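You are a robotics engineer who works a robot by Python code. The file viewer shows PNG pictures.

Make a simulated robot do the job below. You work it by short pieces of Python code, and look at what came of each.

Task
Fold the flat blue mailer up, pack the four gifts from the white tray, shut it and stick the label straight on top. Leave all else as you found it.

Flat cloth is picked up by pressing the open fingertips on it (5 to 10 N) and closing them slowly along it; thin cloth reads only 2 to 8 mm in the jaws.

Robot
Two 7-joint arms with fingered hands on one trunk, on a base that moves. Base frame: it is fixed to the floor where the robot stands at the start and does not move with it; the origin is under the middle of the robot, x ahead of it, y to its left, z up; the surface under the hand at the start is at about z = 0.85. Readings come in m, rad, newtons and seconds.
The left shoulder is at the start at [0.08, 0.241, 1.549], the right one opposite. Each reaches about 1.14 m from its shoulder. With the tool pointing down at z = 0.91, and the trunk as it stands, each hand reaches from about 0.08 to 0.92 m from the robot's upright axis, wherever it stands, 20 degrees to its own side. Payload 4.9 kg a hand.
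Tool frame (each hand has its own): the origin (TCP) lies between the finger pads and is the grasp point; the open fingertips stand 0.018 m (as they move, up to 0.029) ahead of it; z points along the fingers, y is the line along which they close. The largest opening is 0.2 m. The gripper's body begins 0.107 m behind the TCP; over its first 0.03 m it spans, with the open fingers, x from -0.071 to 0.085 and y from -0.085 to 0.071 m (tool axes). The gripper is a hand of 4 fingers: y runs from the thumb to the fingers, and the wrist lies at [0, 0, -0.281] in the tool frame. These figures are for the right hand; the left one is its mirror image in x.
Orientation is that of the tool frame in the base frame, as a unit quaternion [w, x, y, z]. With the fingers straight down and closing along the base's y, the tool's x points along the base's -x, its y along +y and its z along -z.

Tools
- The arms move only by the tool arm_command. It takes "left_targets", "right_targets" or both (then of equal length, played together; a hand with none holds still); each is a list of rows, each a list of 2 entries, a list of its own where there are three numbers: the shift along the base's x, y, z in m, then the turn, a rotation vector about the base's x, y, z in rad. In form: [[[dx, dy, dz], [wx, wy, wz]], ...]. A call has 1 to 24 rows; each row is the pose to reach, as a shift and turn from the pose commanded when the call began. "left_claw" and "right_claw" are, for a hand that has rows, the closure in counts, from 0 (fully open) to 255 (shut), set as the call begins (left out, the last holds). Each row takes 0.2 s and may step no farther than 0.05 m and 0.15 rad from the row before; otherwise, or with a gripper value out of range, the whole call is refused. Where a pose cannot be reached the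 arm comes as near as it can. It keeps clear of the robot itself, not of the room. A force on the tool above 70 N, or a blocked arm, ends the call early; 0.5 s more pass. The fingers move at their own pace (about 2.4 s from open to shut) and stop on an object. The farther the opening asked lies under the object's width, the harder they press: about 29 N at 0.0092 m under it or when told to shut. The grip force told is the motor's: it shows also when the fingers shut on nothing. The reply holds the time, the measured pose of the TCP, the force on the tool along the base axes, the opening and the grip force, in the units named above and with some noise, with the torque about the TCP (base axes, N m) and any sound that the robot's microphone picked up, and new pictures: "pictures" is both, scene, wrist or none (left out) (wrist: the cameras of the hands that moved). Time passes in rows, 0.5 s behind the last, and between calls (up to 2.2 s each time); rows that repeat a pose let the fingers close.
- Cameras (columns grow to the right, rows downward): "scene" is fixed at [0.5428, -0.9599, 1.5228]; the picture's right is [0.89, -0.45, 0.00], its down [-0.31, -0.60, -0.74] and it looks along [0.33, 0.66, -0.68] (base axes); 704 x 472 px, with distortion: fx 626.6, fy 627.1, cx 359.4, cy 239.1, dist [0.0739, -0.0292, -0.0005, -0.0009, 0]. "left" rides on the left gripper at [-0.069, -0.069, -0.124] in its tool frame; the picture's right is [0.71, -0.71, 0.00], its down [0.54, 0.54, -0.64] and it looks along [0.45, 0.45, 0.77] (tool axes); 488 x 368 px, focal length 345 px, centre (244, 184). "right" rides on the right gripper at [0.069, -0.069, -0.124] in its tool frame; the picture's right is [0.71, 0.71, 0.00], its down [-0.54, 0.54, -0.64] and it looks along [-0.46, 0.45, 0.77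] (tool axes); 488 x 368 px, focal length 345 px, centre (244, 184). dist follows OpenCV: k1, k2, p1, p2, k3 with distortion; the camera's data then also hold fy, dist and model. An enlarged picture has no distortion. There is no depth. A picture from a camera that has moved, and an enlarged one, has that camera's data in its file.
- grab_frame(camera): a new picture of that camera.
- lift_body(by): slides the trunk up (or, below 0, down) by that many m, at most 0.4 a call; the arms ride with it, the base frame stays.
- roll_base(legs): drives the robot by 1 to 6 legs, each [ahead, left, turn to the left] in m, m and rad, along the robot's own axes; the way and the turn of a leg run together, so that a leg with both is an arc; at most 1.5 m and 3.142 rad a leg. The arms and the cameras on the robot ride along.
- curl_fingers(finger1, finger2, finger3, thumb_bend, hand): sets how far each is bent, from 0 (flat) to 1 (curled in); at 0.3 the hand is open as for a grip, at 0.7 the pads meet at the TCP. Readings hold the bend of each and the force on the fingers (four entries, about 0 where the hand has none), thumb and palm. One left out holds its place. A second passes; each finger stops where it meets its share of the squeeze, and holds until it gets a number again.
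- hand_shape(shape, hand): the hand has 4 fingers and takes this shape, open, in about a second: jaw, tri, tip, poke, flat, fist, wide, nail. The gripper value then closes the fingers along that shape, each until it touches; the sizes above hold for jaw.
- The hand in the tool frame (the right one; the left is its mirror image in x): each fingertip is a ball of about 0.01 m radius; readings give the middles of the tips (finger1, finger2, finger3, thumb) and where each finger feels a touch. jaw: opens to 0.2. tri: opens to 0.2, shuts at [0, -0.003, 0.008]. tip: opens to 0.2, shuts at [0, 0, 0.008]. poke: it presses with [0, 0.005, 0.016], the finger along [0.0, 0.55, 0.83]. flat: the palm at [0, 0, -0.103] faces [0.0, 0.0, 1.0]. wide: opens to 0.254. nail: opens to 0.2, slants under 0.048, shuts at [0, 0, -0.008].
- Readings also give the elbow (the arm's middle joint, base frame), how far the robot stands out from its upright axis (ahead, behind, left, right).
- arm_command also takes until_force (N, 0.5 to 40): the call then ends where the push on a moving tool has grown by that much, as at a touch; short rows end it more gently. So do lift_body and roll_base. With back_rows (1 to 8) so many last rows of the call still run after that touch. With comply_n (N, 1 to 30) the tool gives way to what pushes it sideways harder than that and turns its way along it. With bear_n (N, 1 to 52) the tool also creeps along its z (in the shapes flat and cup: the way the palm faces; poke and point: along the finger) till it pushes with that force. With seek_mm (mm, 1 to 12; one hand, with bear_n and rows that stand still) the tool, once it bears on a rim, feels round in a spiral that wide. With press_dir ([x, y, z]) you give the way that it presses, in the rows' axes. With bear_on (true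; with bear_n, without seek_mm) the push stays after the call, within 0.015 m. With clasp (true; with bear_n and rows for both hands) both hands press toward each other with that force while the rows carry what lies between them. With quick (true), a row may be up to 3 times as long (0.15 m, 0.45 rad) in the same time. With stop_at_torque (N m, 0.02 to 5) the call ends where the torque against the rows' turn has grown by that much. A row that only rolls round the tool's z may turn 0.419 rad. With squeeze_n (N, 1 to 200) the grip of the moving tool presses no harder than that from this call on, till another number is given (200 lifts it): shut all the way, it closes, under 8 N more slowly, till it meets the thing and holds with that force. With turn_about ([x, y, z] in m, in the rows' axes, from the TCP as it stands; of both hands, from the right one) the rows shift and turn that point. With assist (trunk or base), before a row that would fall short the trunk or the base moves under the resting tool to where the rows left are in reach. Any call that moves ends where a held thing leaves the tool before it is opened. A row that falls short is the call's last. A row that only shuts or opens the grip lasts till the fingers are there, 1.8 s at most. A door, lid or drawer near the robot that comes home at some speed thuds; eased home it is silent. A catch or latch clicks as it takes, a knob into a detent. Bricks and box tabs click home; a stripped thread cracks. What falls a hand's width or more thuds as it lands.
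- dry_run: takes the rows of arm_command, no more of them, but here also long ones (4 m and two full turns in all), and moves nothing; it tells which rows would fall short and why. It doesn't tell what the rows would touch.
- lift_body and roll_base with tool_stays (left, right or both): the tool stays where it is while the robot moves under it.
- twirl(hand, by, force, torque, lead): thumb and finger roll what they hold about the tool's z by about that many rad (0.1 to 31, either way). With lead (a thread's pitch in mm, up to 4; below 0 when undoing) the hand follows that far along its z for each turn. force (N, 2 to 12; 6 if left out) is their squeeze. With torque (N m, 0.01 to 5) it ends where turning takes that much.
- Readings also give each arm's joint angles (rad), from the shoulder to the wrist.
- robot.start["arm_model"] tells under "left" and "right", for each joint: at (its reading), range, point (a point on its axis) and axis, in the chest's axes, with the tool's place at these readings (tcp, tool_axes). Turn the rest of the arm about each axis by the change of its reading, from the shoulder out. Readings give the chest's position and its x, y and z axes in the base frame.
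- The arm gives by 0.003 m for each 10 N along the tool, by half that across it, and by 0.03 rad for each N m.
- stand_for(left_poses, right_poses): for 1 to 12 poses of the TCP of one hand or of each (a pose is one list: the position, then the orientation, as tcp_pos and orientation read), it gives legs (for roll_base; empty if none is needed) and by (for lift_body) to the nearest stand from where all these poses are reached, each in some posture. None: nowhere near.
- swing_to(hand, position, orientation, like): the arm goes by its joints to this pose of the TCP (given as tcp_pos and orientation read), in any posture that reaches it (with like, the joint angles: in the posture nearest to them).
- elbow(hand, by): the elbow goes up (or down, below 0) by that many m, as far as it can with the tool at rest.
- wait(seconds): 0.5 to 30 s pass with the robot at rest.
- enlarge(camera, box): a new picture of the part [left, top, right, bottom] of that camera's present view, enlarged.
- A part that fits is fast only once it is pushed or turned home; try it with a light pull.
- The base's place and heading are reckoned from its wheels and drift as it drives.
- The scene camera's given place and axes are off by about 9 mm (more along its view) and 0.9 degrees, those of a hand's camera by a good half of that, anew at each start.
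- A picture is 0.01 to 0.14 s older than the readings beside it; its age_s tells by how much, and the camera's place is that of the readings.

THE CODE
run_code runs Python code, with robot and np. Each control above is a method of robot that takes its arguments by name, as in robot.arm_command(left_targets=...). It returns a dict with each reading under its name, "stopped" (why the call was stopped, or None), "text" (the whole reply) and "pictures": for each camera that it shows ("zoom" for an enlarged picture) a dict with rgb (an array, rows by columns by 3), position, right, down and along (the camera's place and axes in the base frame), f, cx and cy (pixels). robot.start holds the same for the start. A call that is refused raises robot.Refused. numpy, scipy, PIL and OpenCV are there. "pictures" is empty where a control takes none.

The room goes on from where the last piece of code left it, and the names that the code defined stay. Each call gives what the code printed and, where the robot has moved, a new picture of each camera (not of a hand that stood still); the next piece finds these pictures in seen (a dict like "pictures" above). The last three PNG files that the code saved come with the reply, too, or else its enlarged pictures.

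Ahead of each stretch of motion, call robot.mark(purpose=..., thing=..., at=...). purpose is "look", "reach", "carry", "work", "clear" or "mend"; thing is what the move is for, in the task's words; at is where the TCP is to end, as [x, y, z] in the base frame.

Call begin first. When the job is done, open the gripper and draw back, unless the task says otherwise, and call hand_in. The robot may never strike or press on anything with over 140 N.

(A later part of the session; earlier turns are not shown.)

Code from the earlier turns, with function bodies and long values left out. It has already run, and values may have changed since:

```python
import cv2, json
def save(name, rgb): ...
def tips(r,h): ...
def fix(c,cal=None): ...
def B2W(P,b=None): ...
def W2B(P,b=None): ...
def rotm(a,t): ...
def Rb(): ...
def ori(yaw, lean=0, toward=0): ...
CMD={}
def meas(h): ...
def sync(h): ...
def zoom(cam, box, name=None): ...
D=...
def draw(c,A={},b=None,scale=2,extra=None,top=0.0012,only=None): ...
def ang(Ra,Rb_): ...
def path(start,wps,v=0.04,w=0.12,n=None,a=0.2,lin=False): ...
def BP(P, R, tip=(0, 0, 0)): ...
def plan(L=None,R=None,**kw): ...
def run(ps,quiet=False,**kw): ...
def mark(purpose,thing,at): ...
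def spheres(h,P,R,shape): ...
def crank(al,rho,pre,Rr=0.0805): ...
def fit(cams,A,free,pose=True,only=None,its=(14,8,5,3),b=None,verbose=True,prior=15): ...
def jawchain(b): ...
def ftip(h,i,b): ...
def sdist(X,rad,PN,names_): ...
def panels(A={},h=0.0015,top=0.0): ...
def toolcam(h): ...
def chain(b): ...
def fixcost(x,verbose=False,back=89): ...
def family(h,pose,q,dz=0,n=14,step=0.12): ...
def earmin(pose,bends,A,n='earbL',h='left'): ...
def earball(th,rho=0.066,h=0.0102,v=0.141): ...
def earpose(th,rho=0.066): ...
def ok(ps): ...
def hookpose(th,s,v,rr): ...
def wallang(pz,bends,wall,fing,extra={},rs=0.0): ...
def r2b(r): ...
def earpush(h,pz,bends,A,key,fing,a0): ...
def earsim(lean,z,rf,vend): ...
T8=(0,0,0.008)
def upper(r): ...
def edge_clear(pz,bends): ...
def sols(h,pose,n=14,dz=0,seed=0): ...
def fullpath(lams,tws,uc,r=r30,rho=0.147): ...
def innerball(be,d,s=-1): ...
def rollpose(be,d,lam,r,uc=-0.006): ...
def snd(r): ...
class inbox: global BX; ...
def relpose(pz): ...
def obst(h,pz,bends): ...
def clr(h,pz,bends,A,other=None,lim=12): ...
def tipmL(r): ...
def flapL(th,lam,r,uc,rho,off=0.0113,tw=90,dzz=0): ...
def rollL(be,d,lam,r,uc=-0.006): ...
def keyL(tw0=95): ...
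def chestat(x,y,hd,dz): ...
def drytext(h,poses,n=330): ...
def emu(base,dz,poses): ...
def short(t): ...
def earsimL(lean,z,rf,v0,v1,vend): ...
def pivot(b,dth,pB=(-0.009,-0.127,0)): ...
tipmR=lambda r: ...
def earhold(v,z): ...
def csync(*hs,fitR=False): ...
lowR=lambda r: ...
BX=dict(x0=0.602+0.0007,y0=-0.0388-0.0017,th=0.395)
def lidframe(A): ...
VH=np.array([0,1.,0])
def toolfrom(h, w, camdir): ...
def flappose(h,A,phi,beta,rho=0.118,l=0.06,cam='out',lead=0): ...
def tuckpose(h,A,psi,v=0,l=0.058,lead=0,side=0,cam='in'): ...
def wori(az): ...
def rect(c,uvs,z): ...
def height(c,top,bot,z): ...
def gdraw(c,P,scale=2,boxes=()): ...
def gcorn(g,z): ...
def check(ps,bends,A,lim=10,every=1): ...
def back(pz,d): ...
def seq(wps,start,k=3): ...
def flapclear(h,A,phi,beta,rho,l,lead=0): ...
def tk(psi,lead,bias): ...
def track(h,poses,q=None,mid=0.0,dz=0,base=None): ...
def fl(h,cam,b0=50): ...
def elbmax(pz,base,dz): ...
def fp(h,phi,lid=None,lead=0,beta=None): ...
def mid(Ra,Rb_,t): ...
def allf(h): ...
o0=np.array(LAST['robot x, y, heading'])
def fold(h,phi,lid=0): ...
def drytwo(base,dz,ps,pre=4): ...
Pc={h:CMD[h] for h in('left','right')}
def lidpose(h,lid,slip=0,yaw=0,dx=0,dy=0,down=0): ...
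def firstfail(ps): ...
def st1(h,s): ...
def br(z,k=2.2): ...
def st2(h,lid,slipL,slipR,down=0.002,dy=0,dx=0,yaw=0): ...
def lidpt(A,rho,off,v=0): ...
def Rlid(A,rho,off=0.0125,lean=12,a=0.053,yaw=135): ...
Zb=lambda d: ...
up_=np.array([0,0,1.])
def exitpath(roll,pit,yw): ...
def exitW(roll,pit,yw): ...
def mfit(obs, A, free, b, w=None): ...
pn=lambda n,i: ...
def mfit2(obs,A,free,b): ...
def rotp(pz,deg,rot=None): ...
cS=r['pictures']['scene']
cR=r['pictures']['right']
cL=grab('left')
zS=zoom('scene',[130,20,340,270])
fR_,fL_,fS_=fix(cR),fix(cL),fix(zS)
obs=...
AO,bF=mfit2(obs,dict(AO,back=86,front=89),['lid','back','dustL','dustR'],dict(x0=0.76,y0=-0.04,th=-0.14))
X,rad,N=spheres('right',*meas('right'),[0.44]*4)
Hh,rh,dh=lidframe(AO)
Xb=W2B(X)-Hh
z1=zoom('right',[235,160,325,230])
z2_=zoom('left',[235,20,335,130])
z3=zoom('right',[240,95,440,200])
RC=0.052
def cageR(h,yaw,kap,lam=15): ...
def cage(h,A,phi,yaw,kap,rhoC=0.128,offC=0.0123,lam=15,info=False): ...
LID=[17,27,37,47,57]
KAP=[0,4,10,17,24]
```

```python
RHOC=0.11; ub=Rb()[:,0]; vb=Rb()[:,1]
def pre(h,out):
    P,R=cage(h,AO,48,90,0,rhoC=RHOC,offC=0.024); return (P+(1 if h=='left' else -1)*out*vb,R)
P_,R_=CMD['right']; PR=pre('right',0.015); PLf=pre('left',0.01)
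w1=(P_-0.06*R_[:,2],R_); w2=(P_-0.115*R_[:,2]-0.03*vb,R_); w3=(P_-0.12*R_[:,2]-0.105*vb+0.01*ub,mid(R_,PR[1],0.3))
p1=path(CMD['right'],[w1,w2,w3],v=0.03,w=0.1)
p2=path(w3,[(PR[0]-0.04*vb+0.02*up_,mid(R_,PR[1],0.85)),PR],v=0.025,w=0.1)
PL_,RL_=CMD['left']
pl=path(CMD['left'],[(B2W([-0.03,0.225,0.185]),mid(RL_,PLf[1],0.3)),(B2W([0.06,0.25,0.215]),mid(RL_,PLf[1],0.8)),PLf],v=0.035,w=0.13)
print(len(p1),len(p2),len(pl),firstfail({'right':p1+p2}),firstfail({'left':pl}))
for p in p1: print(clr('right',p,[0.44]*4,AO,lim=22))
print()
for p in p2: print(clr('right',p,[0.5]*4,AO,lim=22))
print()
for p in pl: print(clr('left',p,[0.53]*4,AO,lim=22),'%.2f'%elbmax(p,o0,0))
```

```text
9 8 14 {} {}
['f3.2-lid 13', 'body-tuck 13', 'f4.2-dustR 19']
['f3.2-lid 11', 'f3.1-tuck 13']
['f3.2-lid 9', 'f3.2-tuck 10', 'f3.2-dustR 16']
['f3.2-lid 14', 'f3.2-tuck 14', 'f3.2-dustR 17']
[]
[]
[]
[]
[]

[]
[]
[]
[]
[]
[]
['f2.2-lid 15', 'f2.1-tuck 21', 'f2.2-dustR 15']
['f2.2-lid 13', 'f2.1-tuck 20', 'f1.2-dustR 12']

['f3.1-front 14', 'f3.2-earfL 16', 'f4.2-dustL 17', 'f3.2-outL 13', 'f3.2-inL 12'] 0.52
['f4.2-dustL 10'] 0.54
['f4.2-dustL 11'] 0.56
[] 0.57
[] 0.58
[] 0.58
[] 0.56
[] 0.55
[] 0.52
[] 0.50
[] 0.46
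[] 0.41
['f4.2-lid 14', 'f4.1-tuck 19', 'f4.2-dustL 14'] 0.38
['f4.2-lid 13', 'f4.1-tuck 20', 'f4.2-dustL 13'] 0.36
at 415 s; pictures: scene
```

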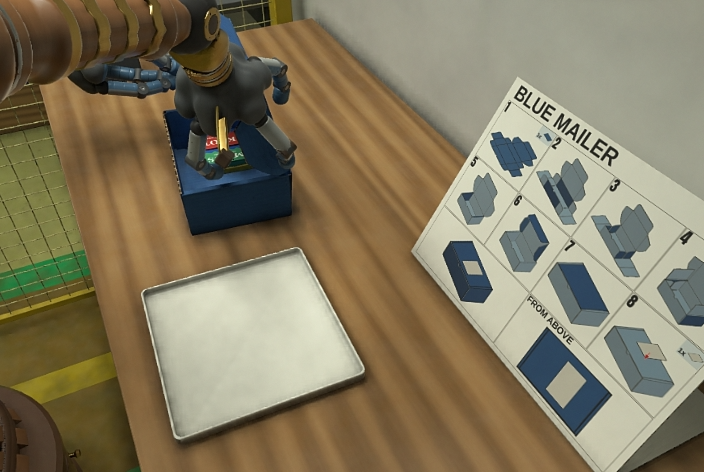

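```python
w1=(w1[0]+0.006*ub,w1[1]); w2=(w2[0]+0.006*ub,w2[1])
p1=path(CMD['right'],[w1,w2,w3],n=10)
l1=(B2W([-0.035,0.235,0.19]),mid(RL_,PLf[1],0.4))
pl1=path(CMD['left'],[(B2W([-0.055,0.195,0.16]),mid(RL_,PLf[1],0.15)),l1],n=10)
ps={'left':pl1,'right':p1}; f_=firstfail(ps); print(f_); check(ps,{'left':0.55,'right':0.44},AO,lim=12)
def calm(r,hs=('left','right'),F=5): return not r['stopped'] and all(np.linalg.norm(r[h+'_force'])<F and max(r[h+'_finger forces'])<1.5 for h in hs)
if not f_:
    mark('clear','mailer',p1[-1][0])
    r=run(ps,left_claw=171,pictures='both'); snd(r); print(calm(r))
    cS=r['pictures']['scene']; cR=r['pictures']['right']; cL=r['pictures']['left']; zS=zoom('scene',[130,0,340,270])
    A_,b_=fit([cR,cL,cS],AO,['lid','tuck','dustL','dustR','back'],prior=5,its=(6,4,3))
    save('a.png',draw(cR,A_,b_)); save('b.png',draw(cL,A_,b_)); save('c.png',draw(zS,A_,b_,scale=1.5))
```

```text
{}
  0 ['r:body-tuck 12']
t 418.4 stopped None | sound: []
  left tcpB [-42.2 230.8 193.2] F_B [-0.4  0.5 -0.5] w 0.0835 bend [0.53, 0.53, 0.53, 0.53] ff [0.1, 0.2, 0.0, 0.0, 0.0, 0.0]
    tipsB [[-1.3, 255.2, 211.2], [-49.7, 269.5, 160.1], [-73.8, 203.0, 164.3], [-23.7, 186.6, 214.7]] q [0.75, 0.04, -0.5, 1.93, 0.46, -1.32, 1.81] elb [0.1865, 0.2491, 1.1231]
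  right tcpB [  11.7 -265.   255.6] F_B [-0.1 -0.5  0.4] w 0.129 bend [0.44, 0.44, 0.44, 0.44] ff [0.0, 0.0, 0.0, 0.1, 0.0, 0.1]
    tipsB [[-52.6, -284.6, 223.0], [-17.7, -196.9, 271.6], [79.2, -238.5, 271.9], [42.8, -325.5, 226.1]] q [0.96, 1.35, -1.82, 1.66, -1.64, 0.92, 1.9] elb [0.311, -0.6106, 1.4608]
    left off by [-7.2 -4.2  3.2] mm 0.007 rad
    right off by [-0.4  1.8  0.2] mm 0.014 rad
sound: []
True
fit {'x0': 0.7602, 'y0': -0.0402, 'th': -0.1473} {'lid': 16.3, 'tuck': 39.5, 'dustL': 59.9, 'dustR': 64.7, 'back': 85.3} n 387 med 0.86 mm
at 418 s; pictures: scene, right, left, a.png, b.png, c.png
```

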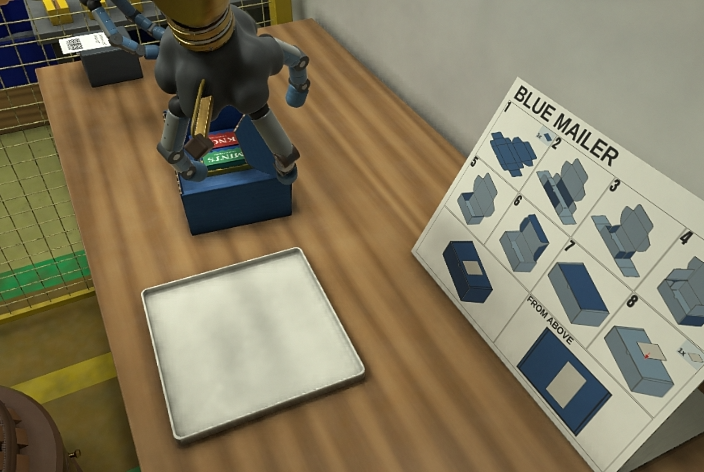

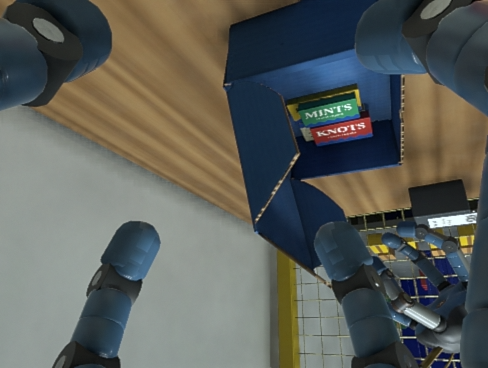

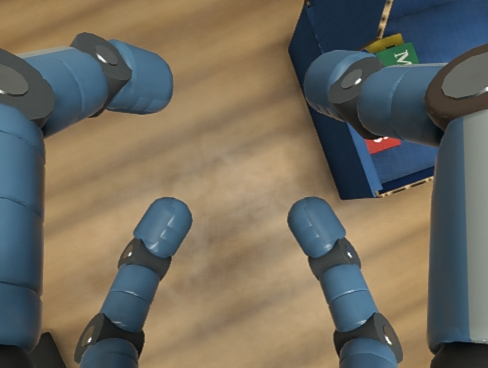

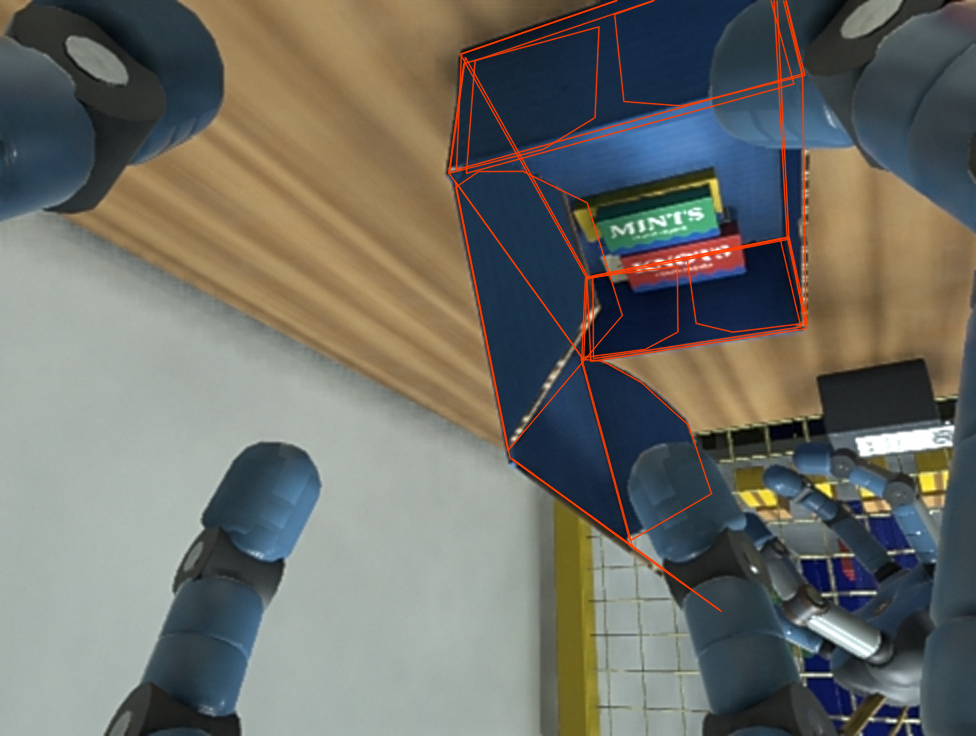

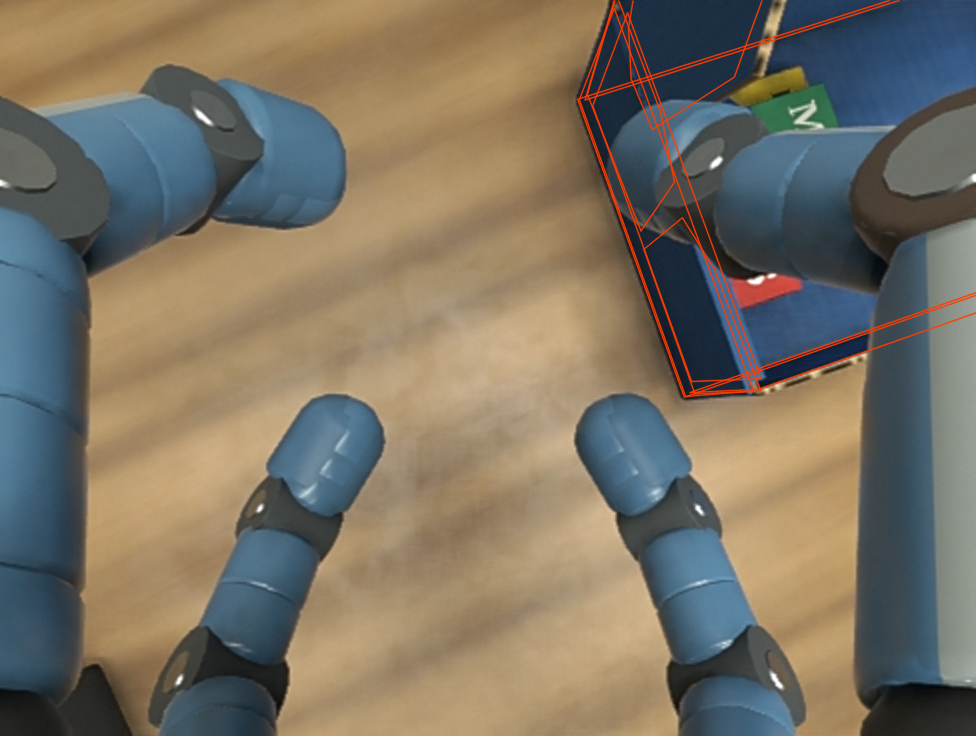

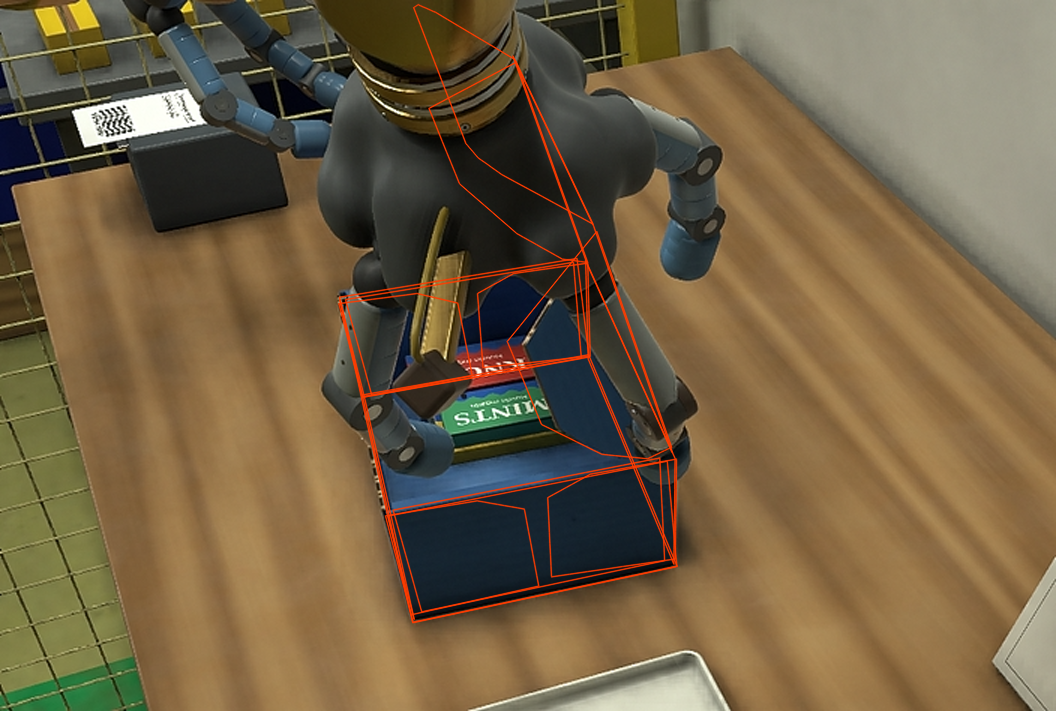

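```python
BX.update(x0=0.7605,y0=-0.040,th=-0.149); AO.update(back=85.3,lid=16.5,tuck=38,dustR=50,dustL=70); ub=Rb()[:,0]; vb=Rb()[:,1]
for h in Pc: sync(h)
csync('left','right'); print([((CMD[h][0]-meas(h)[0])*1e3).round(1) for h in Pc])
PR=pre('right',0.012); PLf=pre('left',0.0)
ps=plan(L=[(B2W([0.06,0.245,0.215]),mid(CMD['left'][1],PLf[1],0.7)),PLf],R=[(PR[0]-0.04*vb+0.02*up_,mid(CMD['right'][1],PR[1],0.8)),PR],v=0.03,w=0.12)
f_=firstfail(ps); print(f_,len(ps['left'])); check(ps,{'left':0.53,'right':0.51},AO,lim=14)
if not f_:
    mark('reach','mailer (dust flaps)',cage('right',AO,97,90,0,rhoC=RHOC)[0])
    r=run(ps,right_claw=171,pictures='both'); snd(r); print(calm(r))
    cS=r['pictures']['scene']; cR=r['pictures']['right']; cL=r['pictures']['left']
    save('a.png',draw(cR,AO,extra=tips(r,'right'))); save('b.png',draw(cL,AO,extra=tips(r,'left')))
```

```text
[array([-0.1,  0.9,  0.4]), array([ 0.6, -2. ,  0.1])]
{} 10
  8 ['l:f4.2-lid 12', 'l:f4.2-dustL 12', 'r:f2.2-lid 14', 'r:f1.2-dustR 13']
  9 ['l:f4.2-lid 13', 'l:f4.2-dustL 14', 'r:f2.2-lid 13', 'r:f1.2-dustR 8']
t 421.6 stopped None | sound: []
  left tcpB [ 90.2 164.6 188.1] F_B [-0.5 -0.5  0. ] w 0.0835 bend [0.53, 0.53, 0.53, 0.53] ff [0.1, 0.0, 0.0, 0.0, 0.1, 0.1]
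    tipsB [[140.5, 162.2, 180.6], [89.9, 211.1, 166.1], [39.6, 163.5, 181.1], [89.9, 112.4, 194.1]] q [0.35, 0.81, -0.61, 1.03, 0.69, -1.68, 1.75] elb [0.4765, 0.2835, 1.2852]
  right tcpB [  90.8 -176.5  188.9] F_B [-0.7 -0.1  0.5] w 0.0842 bend [0.53, 0.53, 0.54, 0.53] ff [0.0, 0.0, 0.0, 0.0, 0.0, 0.1]
    tipsB [[39.5, -175.1, 181.0], [90.3, -125.0, 194.6], [141.7, -174.5, 181.4], [91.1, -223.4, 167.9]] q [0.5, 1.31, -1.79, 1.1, -1.49, 1.1, 2.16] elb [0.4482, -0.4607, 1.4422]
    left off by [ 0.1 -0.7 -0.5] mm 0.006 rad
    right off by [0.7 0.8 0.3] mm 0.002 rad
sound: []
True
at 422 s; pictures: scene, right, left, a.png, b.png
```

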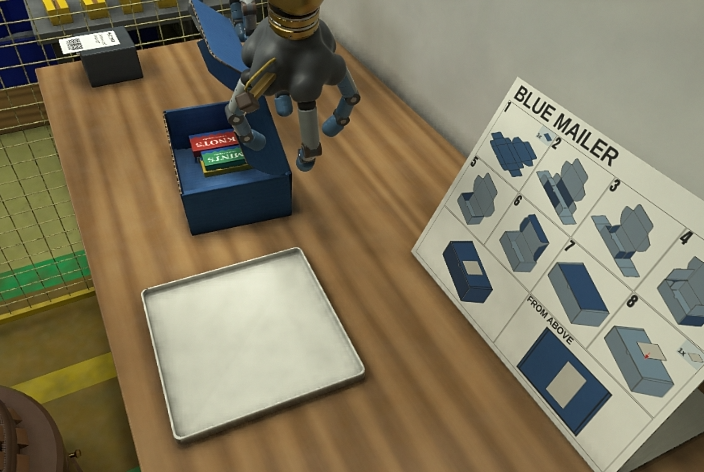

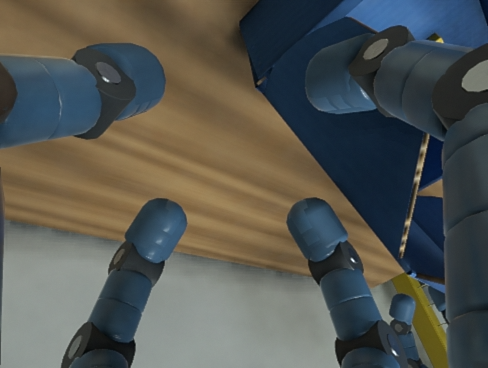

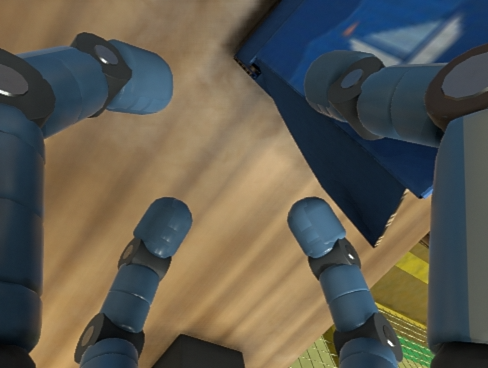

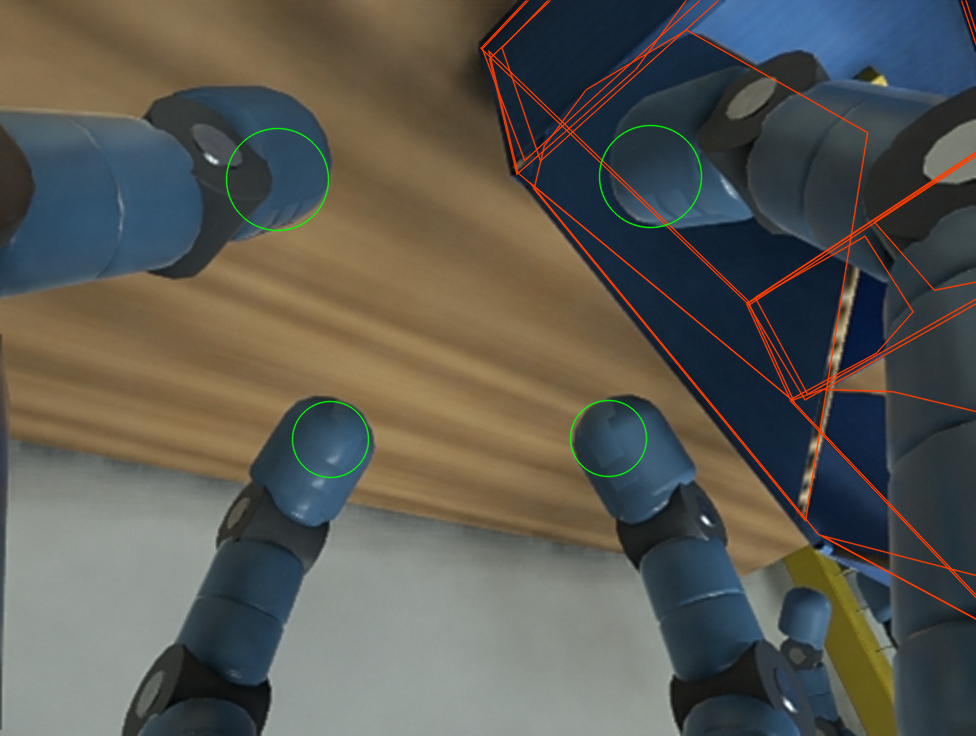

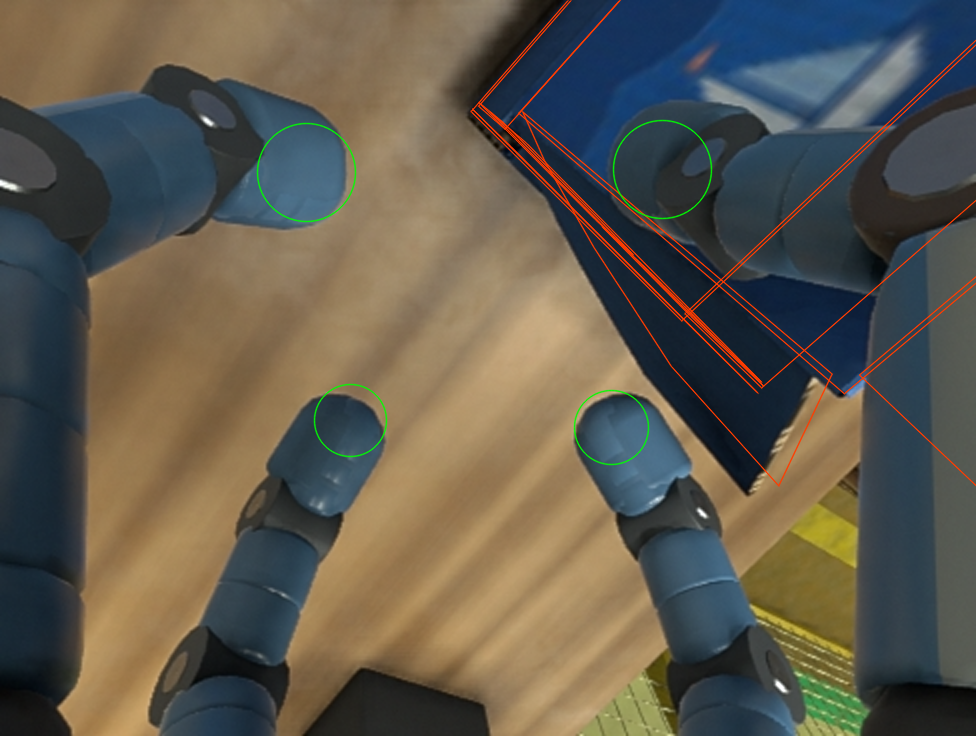

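```python
BX.update(y0=-0.039)
cg=lambda h,phi,lid=16.5,kap=0,off=0.0123:cage(h,dict(AO,lid=lid),phi,90,kap,rhoC=RHOC,offC=off)
L_=[cg('left',p,off=o_) for p,o_ in((58,0.022),(68,0.020),(72,0.019),(77,0.018),(85,0.017),(93,0.016),(98,0.015),(99,0.015))]
R_l=[cg('right',p,off=o_) for p,o_ in((46,0.023),(52,0.022),(62,0.020),(73,0.018),(84,0.017),(93,0.016),(98,0.015),(99,0.015))]
ps={'left':L_,'right':R_l}; f_=firstfail(ps); print(f_)
if not f_:
    mark('work','mailer (dust flaps)',R_l[-1][0])
    r=run(ps,pictures='both'); snd(r); print(r.get('left_touch'),r.get('right_touch'))
    cS=r['pictures']['scene']; cR=r['pictures']['right']; cL=r['pictures']['left']; A_=dict(AO,dustL=97,dustR=97)
    save('a.png',draw(cR,A_)); save('b.png',draw(cL,A_)); save('c.png',cv2.resize(br(zoom('right',[220,0,400,130])),None,fx=2,fy=2,interpolation=cv2.INTER_CUBIC))
```

```text
{}
t 423.7 stopped None | sound: []
  left tcpB [ 81.5 128.4 186.5] F_B [ 0.3  2.4 -1.8] w 0.0839 bend [0.53, 0.53, 0.53, 0.53] ff [0.0, 0.0, 2.0, 0.1, 0.0, 0.0]
    tipsB [[131.8, 125.9, 178.9], [81.4, 175.0, 164.6], [29.9, 125.7, 178.5], [81.2, 76.2, 192.4]] q [0.33, 0.79, -0.63, 1.09, 0.7, -1.68, 1.81] elb [0.4679, 0.2761, 1.2748]
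  right tcpB [  80.4 -129.4  186.3] F_B [ 0.4 -3.5  0.7] w 0.0838 bend [0.53, 0.53, 0.54, 0.53] ff [2.2, 0.0, 0.0, 0.0, 0.0, 0.0]
    tipsB [[29.2, -127.8, 177.6], [80.0, -77.9, 192.0], [131.3, -127.5, 178.7], [80.6, -176.3, 165.3]] q [0.43, 1.31, -1.8, 1.12, -1.5, 1.08, 2.25] elb [0.4583, -0.4374, 1.4455]
    left off by [ 0.3  0.  -0.2] mm 0.007 rad
    right off by [-0.9 -1.  -0.4] mm 0.002 rad
sound: []
[None, None, [0.052, -0.0073, 0.0134], None] [[0.0505, 0.0082, 0.0128], None, None, None]
at 424 s; pictures: scene, right, left, a.png, b.png, c.png
```

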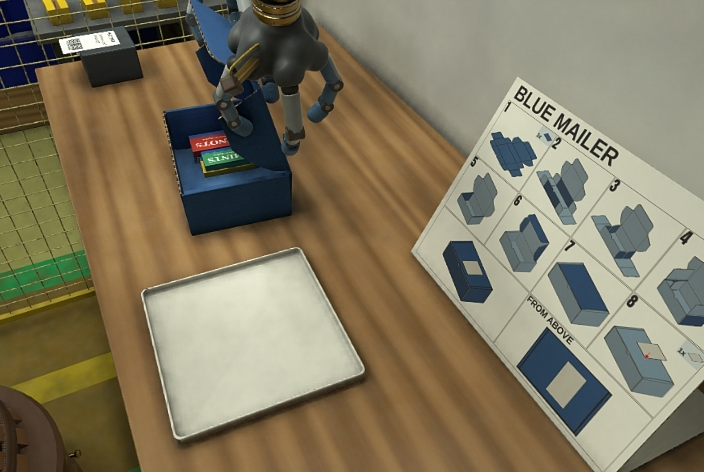

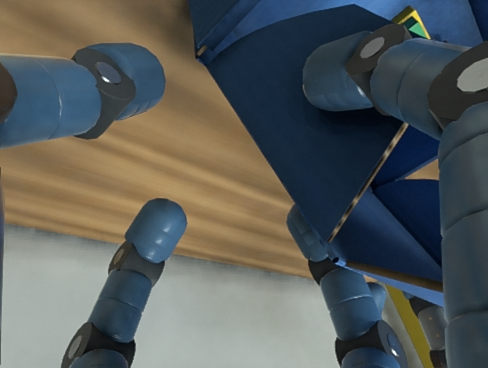

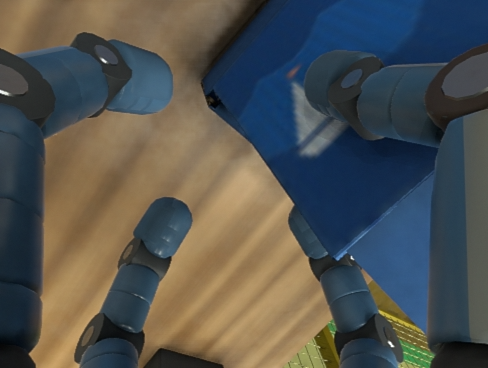

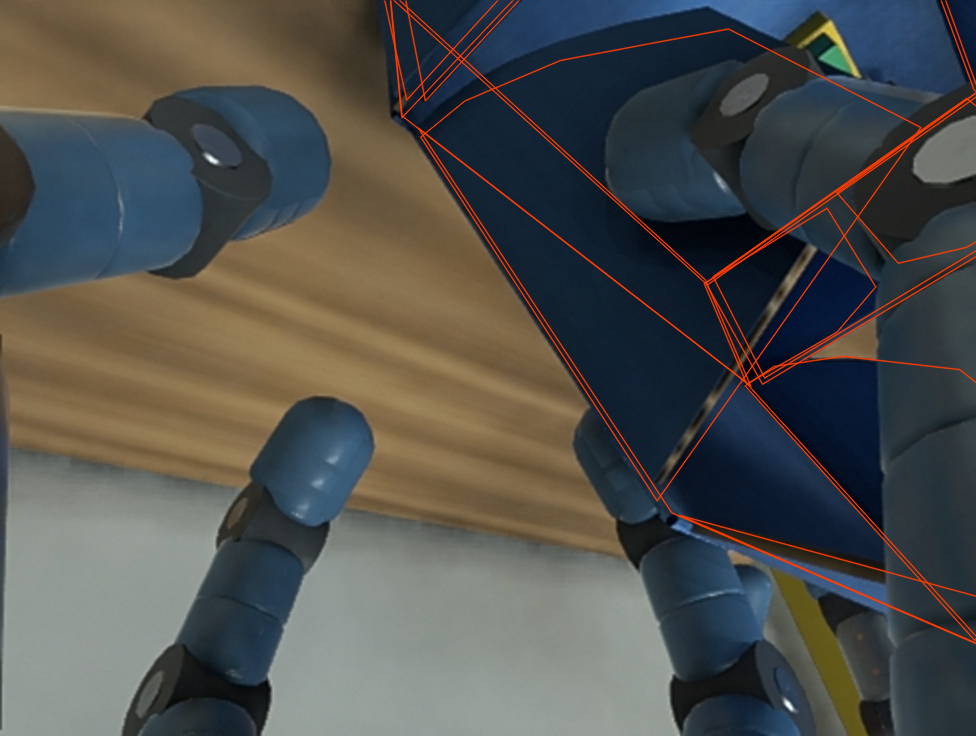

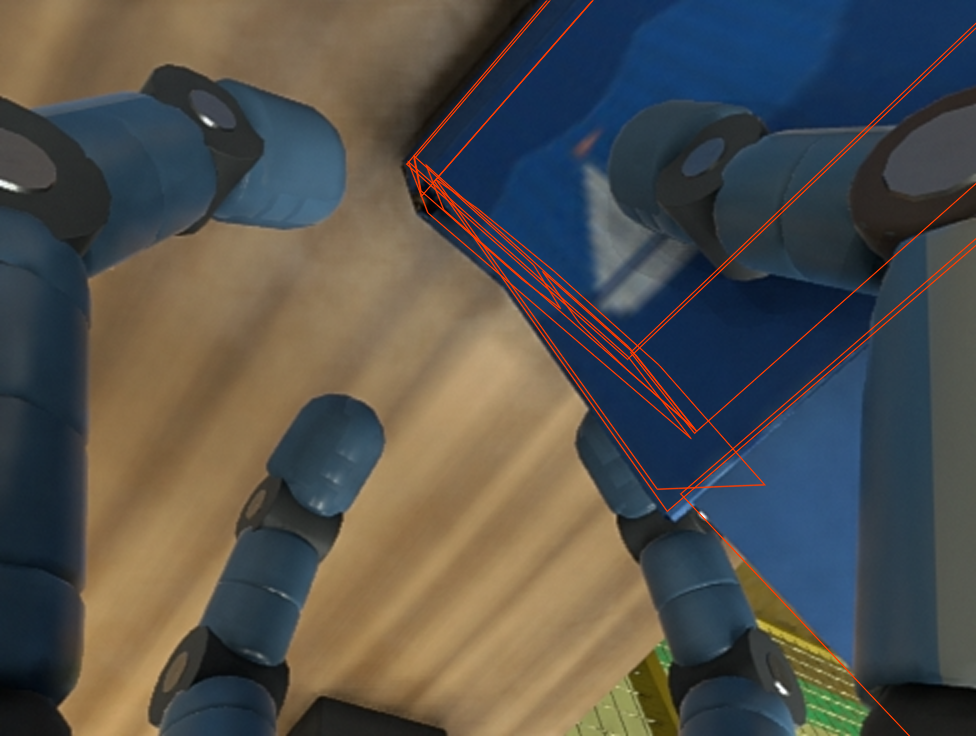

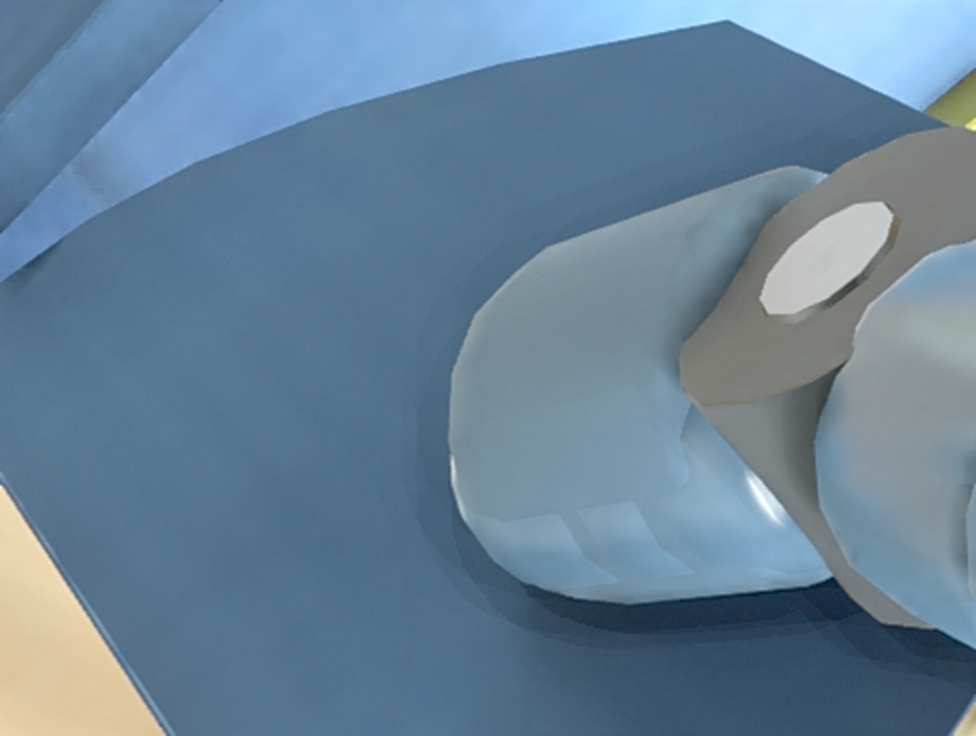

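```python
ls=np.r_[17.5,np.linspace(20,55,11)]
ps={h:[cg(h,102 if h=='right' else 100.5,l_,22*(l_-16.5)/38.5,0.011) for l_ in ls] for h in Pc}; f_=firstfail(ps); print(f_)
for h in Pc: print(clr(h,ps[h][-1],[0.532]*4,dict(AO,lid=55,dustL=100,dustR=100),lim=14))
if not f_:
    mark('work','mailer (lid)',ps['right'][-1][0])
    r=run(ps,until_force=6,pictures='both'); snd(r); print(r.get('left_touch'),r.get('right_touch'))
    cS=r['pictures']['scene']; cR=r['pictures']['right']; cL=r['pictures']['left']; A_=dict(AO,lid=55,dustL=97,dustR=97)
    A_,b_=fit([cR,cL,cS],A_,['lid','tuck','back'],prior=5,its=(8,5,3))
    save('a.png',draw(cR,A_,b_)); save('b.png',draw(cL,A_,b_)); save('c.png',cv2.resize(br(zoom('scene',[140,70,320,245])),None,fx=1.5,fy=1.5,interpolation=cv2.INTER_CUBIC))
```

```text
{}
['f4.2-lid -0', 'f3.2-dustL 0']
['f2.2-lid -1', 'f1.0-tuck 13', 'f1.2-dustR -1']
t 427.4 stopped None | sound: []
  left tcpB [ 12.6 126.9 155. ] F_B [0.8 0.9 0.9] w 0.084 bend [0.53, 0.53, 0.53, 0.53] ff [0.0, 0.1, 1.9, 0.0, 1.7, 0.1]
    tipsB [[62.1, 124.7, 166.8], [20.4, 173.4, 134.4], [-32.2, 123.8, 128.3], [10.4, 74.7, 160.6]] q [0.57, 0.36, -0.71, 1.65, 0.44, -1.49, 1.71] elb [0.3113, 0.2875, 1.158]
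  right tcpB [  12.3 -125.9  154.6] F_B [ 0.  -2.1  1.5] w 0.0839 bend [0.53, 0.53, 0.54, 0.53] ff [2.0, 0.1, 0.0, 0.0, 0.0, 0.1]
    tipsB [[-32.6, -123.8, 127.4], [10.0, -74.4, 159.8], [62.4, -124.1, 166.6], [20.2, -172.8, 135.1]] q [0.67, 1.25, -1.96, 1.65, -2.24, 0.84, 2.81] elb [0.3928, -0.5243, 1.4095]
    left off by [-1.  -0.1 -0.1] mm 0.002 rad
    right off by [-1.3  0.  -0.5] mm 0.004 rad
sound: []
[None, None, [0.0512, -0.0086, 0.0101], [0.0062, -0.0544, 0.0171]] [[0.0508, 0.0075, 0.0102], None, None, None]
fit {'x0': 0.7471, 'y0': -0.0332, 'th': -0.1549} {'lid': 49.5, 'tuck': 34.9, 'back': 86.5} n 266 med 1.26 mm
at 427 s; pictures: scene, right, left, a.png, b.png, c.png
```

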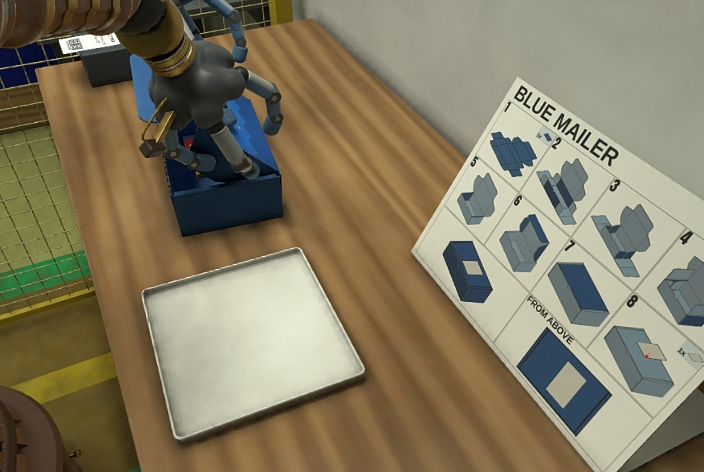

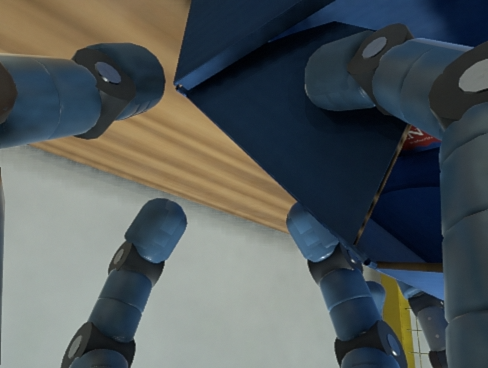

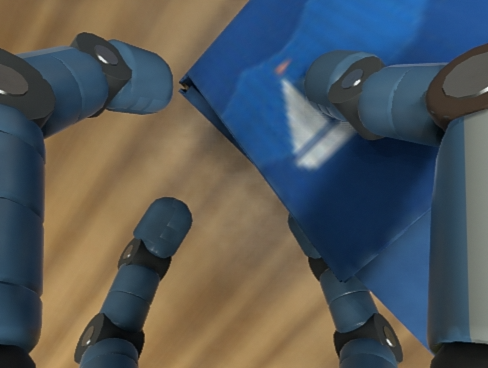

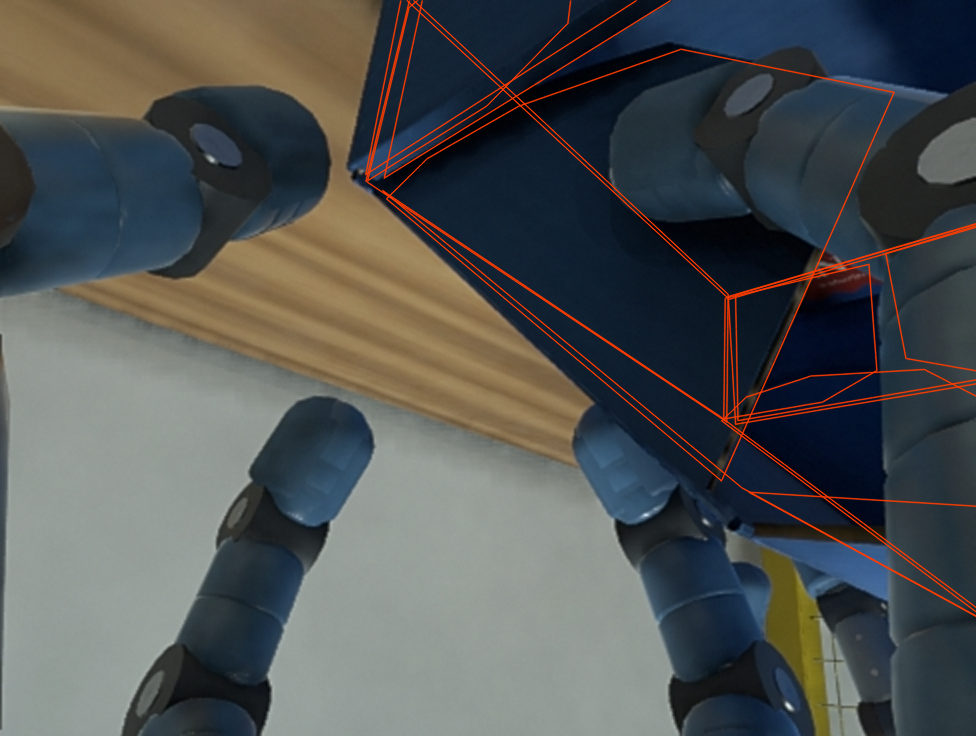

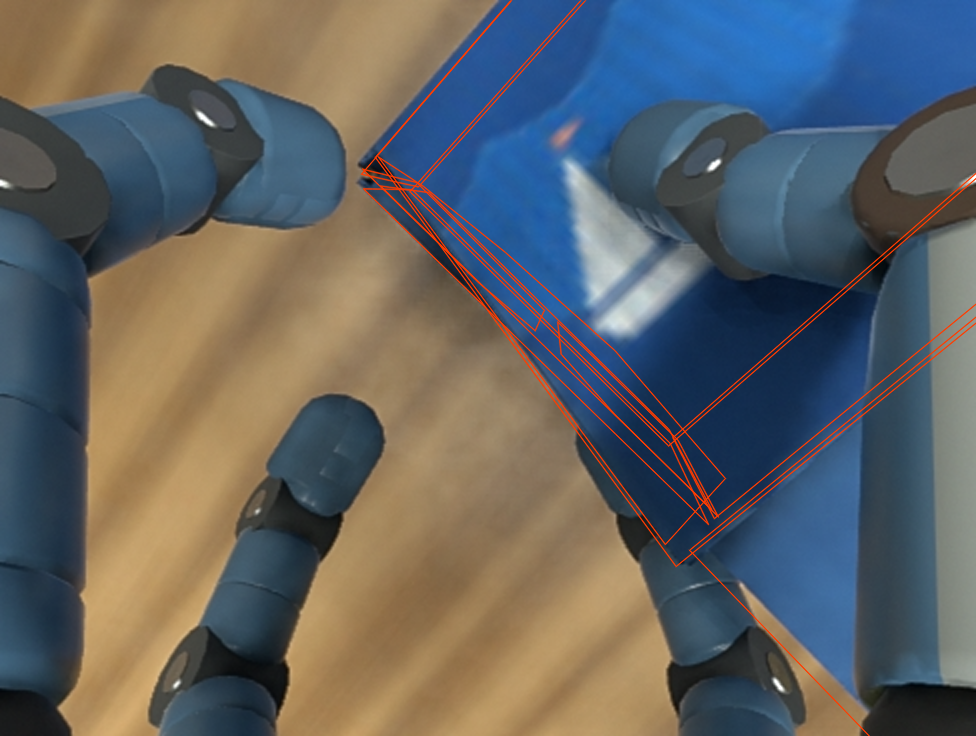

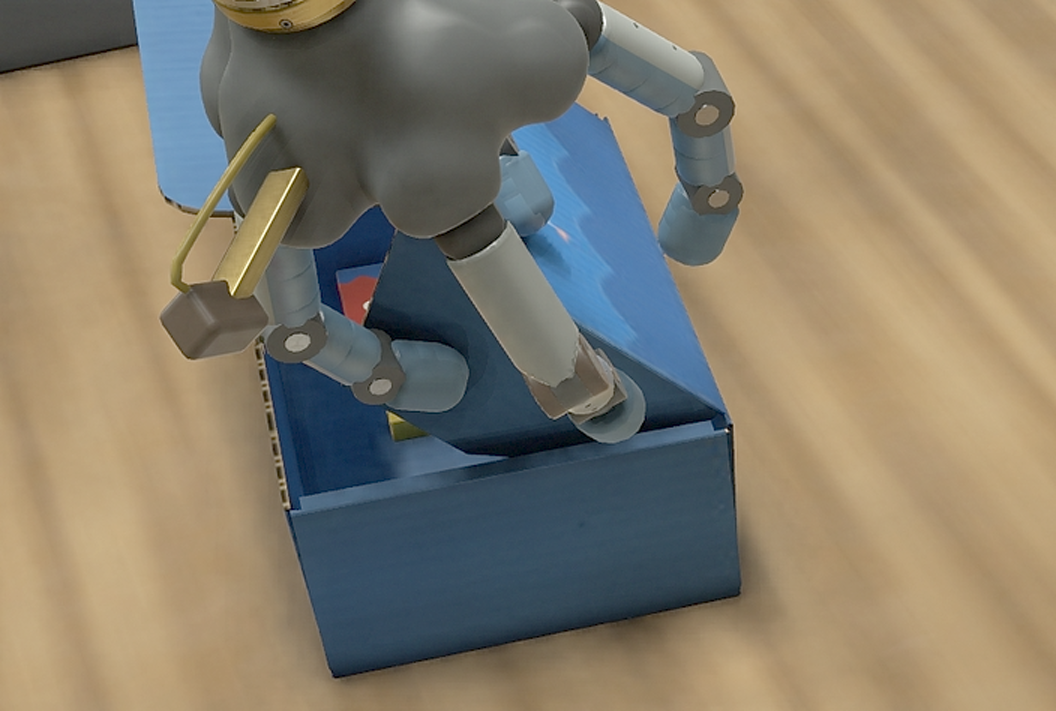

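```python
BX.update(x0=0.749,y0=-0.036,th=-0.155); AC=dict(AO,back=86,lid=50,tuck=36,dustL=89,dustR=89); ub=Rb()[:,0]; vb=Rb()[:,1]
al=lambda a,**k:dict(AC,lid=180-a-AC['back'],**k)
def Rtop(a,rho=0.125,off=0.0125,kap=5):
    R=cageR('right',90,kap,0); T=np.array([[RC,0,.008],[0,RC,.008],[-RC,0,.008],[0,-RC,.008]]); i=(T@R.T)[:,0].argmin()
    return BP(lidpt(al(a),rho,off),R,T[i])
def Ltuck(a,psi,l,off=0.0115,gam=45):
    Hh_,rh_,dh_=lidframe(al(a)); p=np.radians(psi); e=rh_*np.cos(p)+dh_*np.sin(p); n=rh_*np.sin(p)-dh_*np.cos(p)
    g_=np.radians(gam); w=np.array([-np.cos(g_),0,np.sin(g_)]); upd_=np.array([np.sin(g_),0,np.cos(g_)])
    return BP(Hh_+D['Lid']*rh_+l*e+off*n-RC/np.sqrt(2)*upd_,toolfrom('left',w,upd_),T8)
PL_,RL_=CMD['left']; PR_,RR_=CMD['right']; Lt=Ltuck(56,36,0.062,off=0.02); Rt=Rtop(57,off=0.02)
wl=[(PL_+0.012*vb,RL_),(PL_+0.04*vb+0.05*up_-0.005*ub,RL_),(B2W([-0.06,0.13,0.265]),mid(RL_,Lt[1],0.55)),(Lt[0]+0.02*vb+0.008*up_,Lt[1]),Lt]
wr=[(PR_-0.012*vb,RR_),(PR_-0.025*vb+0.045*up_+0.02*ub,mid(RR_,Rt[1],0.25)),(B2W([0.068,-0.1,0.235]),mid(RR_,Rt[1],0.7)),(Rt[0]-0.03*vb+0.008*up_,Rt[1]),Rt]
ps={'left':path(CMD['left'],wl,v=[0.008,0.03,0.04,0.04,0.02],w=0.13)}; n=len(ps['left']); ps['right']=path(CMD['right'],wr,v=[0.006,0.018,0.02,0.02,0.012],w=0.1,n=n)
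print(n,firstfail(ps)); 
for a_ in(44,55): print(a_); check(ps,{'left':0.53,'right':0.53},al(a_),lim=8)
S=[(48,36,0.062),(48,60,0.058),(48,90,0.052),(48,115,0.048),(38,112,0.048),(27,108,0.047),(20,105,0.038)]
p2={'left':[Ltuck(*s) for s in S],'right':[Rtop(s[0]) for s in S]}
print(firstfail({h:ps[h][::2]+p2[h] for h in ps}))
for s,a_,b_ in zip(S,p2['left'],p2['right']): print(s,clr('left',a_,[0.53]*4,al(s[0],tuck=s[1]),other=('right',b_,[0.53]*4),lim=12),clr('right',b_,[0.53]*4,al(s[0],tuck=s[1]),lim=12))
```

```text
14 {}
44
  0 ['l:f4.2-lid -0', 'l:f3.2-dustL -8', 'r:f2.2-lid 0', 'r:f1.2-dustR -6']
  1 ['l:f4.2-lid 0', 'l:f3.2-dustL -4', 'r:f2.2-lid -0', 'r:f1.2-dustR -1']
  2 ['l:f4.2-lid -0', 'l:f3.2-dustL 4', 'r:f2.2-lid 0', 'r:f1.2-dustR 5']
  10 ['l:f2.2-tuck 1', 'r:hands f1.0-f4.2 34']
  11 ['l:f2.2-tuck -6', 'r:hands f1.0-f4.2 32']
  12 ['l:f2.2-tuck -7', 'r:hands f1.0-f4.2 39']
  13 ['l:f2.2-tuck -7']
55
  0 ['l:f4.1-lid -13', 'l:f4.1-tuck -8', 'l:f3.2-dustL -8', 'r:f2.1-lid -13', 'r:f2.1-tuck -8', 'r:f1.2-dustR -6']
  1 ['l:f4.1-lid -12', 'l:f4.1-tuck -8', 'l:f3.2-dustL -4', 'r:f2.1-lid -13', 'r:f2.1-tuck -8', 'r:f1.2-dustR -2']
  2 ['l:f4.1-lid -13', 'l:f4.1-tuck -8', 'l:f3.2-dustL 4', 'r:f2.1-lid -13', 'r:f2.1-tuck -8', 'r:f1.2-dustR 5']
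  3 ['l:f4.2-lid -8', 'l:f4.1-tuck -2', 'l:f4.2-dustL 5', 'r:f2.2-lid -4', 'r:f2.1-tuck 7']
  4 ['l:f4.2-lid 7']
  6 ['r:f1.2-lid 1', 'r:f1.2-tuck 1', 'r:f1.2-dustR 1']
  7 ['l:f3.2-tuck 8']
  10 ['r:hands f1.0-f4.2 34']
  11 ['r:hands f1.0-f4.2 32']
  12 ['r:hands f1.0-f4.2 39']
{}
(48, 36, 0.062) ['f4.2-tuck 0', 'hands f4.2-f1.0 45'] ['f1.2-lid 1', 'f1.1-tuck 4']
(48, 60, 0.058) ['f1.2-tuck 0', 'hands f4.2-f1.1 56'] ['f1.2-lid 1', 'f1.1-tuck 4']
(48, 90, 0.052) ['f1.2-tuck 0', 'hands f1.2-f1.1 58'] ['f1.2-lid 1', 'f1.1-tuck 4']
(48, 115, 0.048) ['f1.2-tuck -0', 'hands f4.1-f1.1 52'] ['f1.2-lid 1', 'f1.1-tuck 4']
(38, 112, 0.048) ['f1.2-tuck -0', 'hands f4.1-f1.1 54'] ['f1.2-lid 1', 'f1.1-tuck 10']
(27, 108, 0.047) ['f1.2-tuck -0', 'hands cam-f1.0 50'] ['f1.2-lid 1']
(20, 105, 0.038) ['f1.2-front 8', 'f1.2-tuck -0', 'hands cam-f1.0 48'] ['f1.2-lid 1']
at 427 s; pictures: scene
```

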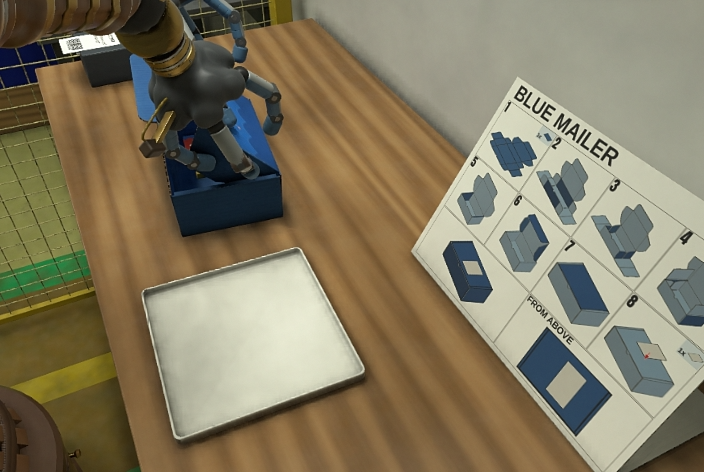

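```python
Lh=Ltuck(54,36,0.068,off=0.026,gam=60); Lh=(Lh[0]-0.006*ub,Lh[1]); Rt=Rtop(58,off=0.024,kap=0)
wl=[(PL_+0.012*vb,RL_),(PL_+0.045*vb+0.05*up_-0.005*ub,RL_),(B2W([-0.065,0.14,0.265]),mid(RL_,Lh[1],0.55)),(Lh[0]+0.025*vb+0.006*up_,Lh[1]),Lh]
wr=[(PR_-0.012*vb,RR_),(PR_-0.035*vb+0.04*up_+0.03*ub,mid(RR_,Rt[1],0.25)),(B2W([0.085,-0.14,0.222]),mid(RR_,Rt[1],0.7)),(Rt[0]-0.04*vb+0.004*up_,Rt[1]),Rt]
ps={'left':path(CMD['left'],wl,v=[0.008,0.03,0.04,0.04,0.02],w=0.13)}; n=len(ps['left']); ps['right']=path(CMD['right'],wr,v=[0.006,0.018,0.02,0.025,0.018],w=0.1,n=n)
f_=firstfail(ps); print(n,f_)
for a_ in(44,50,57): print(a_); check({h:x[4:] for h,x in ps.items()},{'left':0.53,'right':0.53},al(a_),lim=9)
```

```text
15 {}
44
50
57
  0 ['l:f4.2-lid -3', 'l:f4.2-tuck 0', 'l:f4.2-dustL -3', 'r:f2.2-lid 3']
  1 ['l:f4.2-lid 7', 'l:f4.2-tuck 7', 'l:f4.2-dustL 9']
  8 ['l:f1.2-tuck 6']
  9 ['l:f1.2-tuck 4']
  10 ['l:f1.2-tuck 3']
at 427 s; pictures: scene
```

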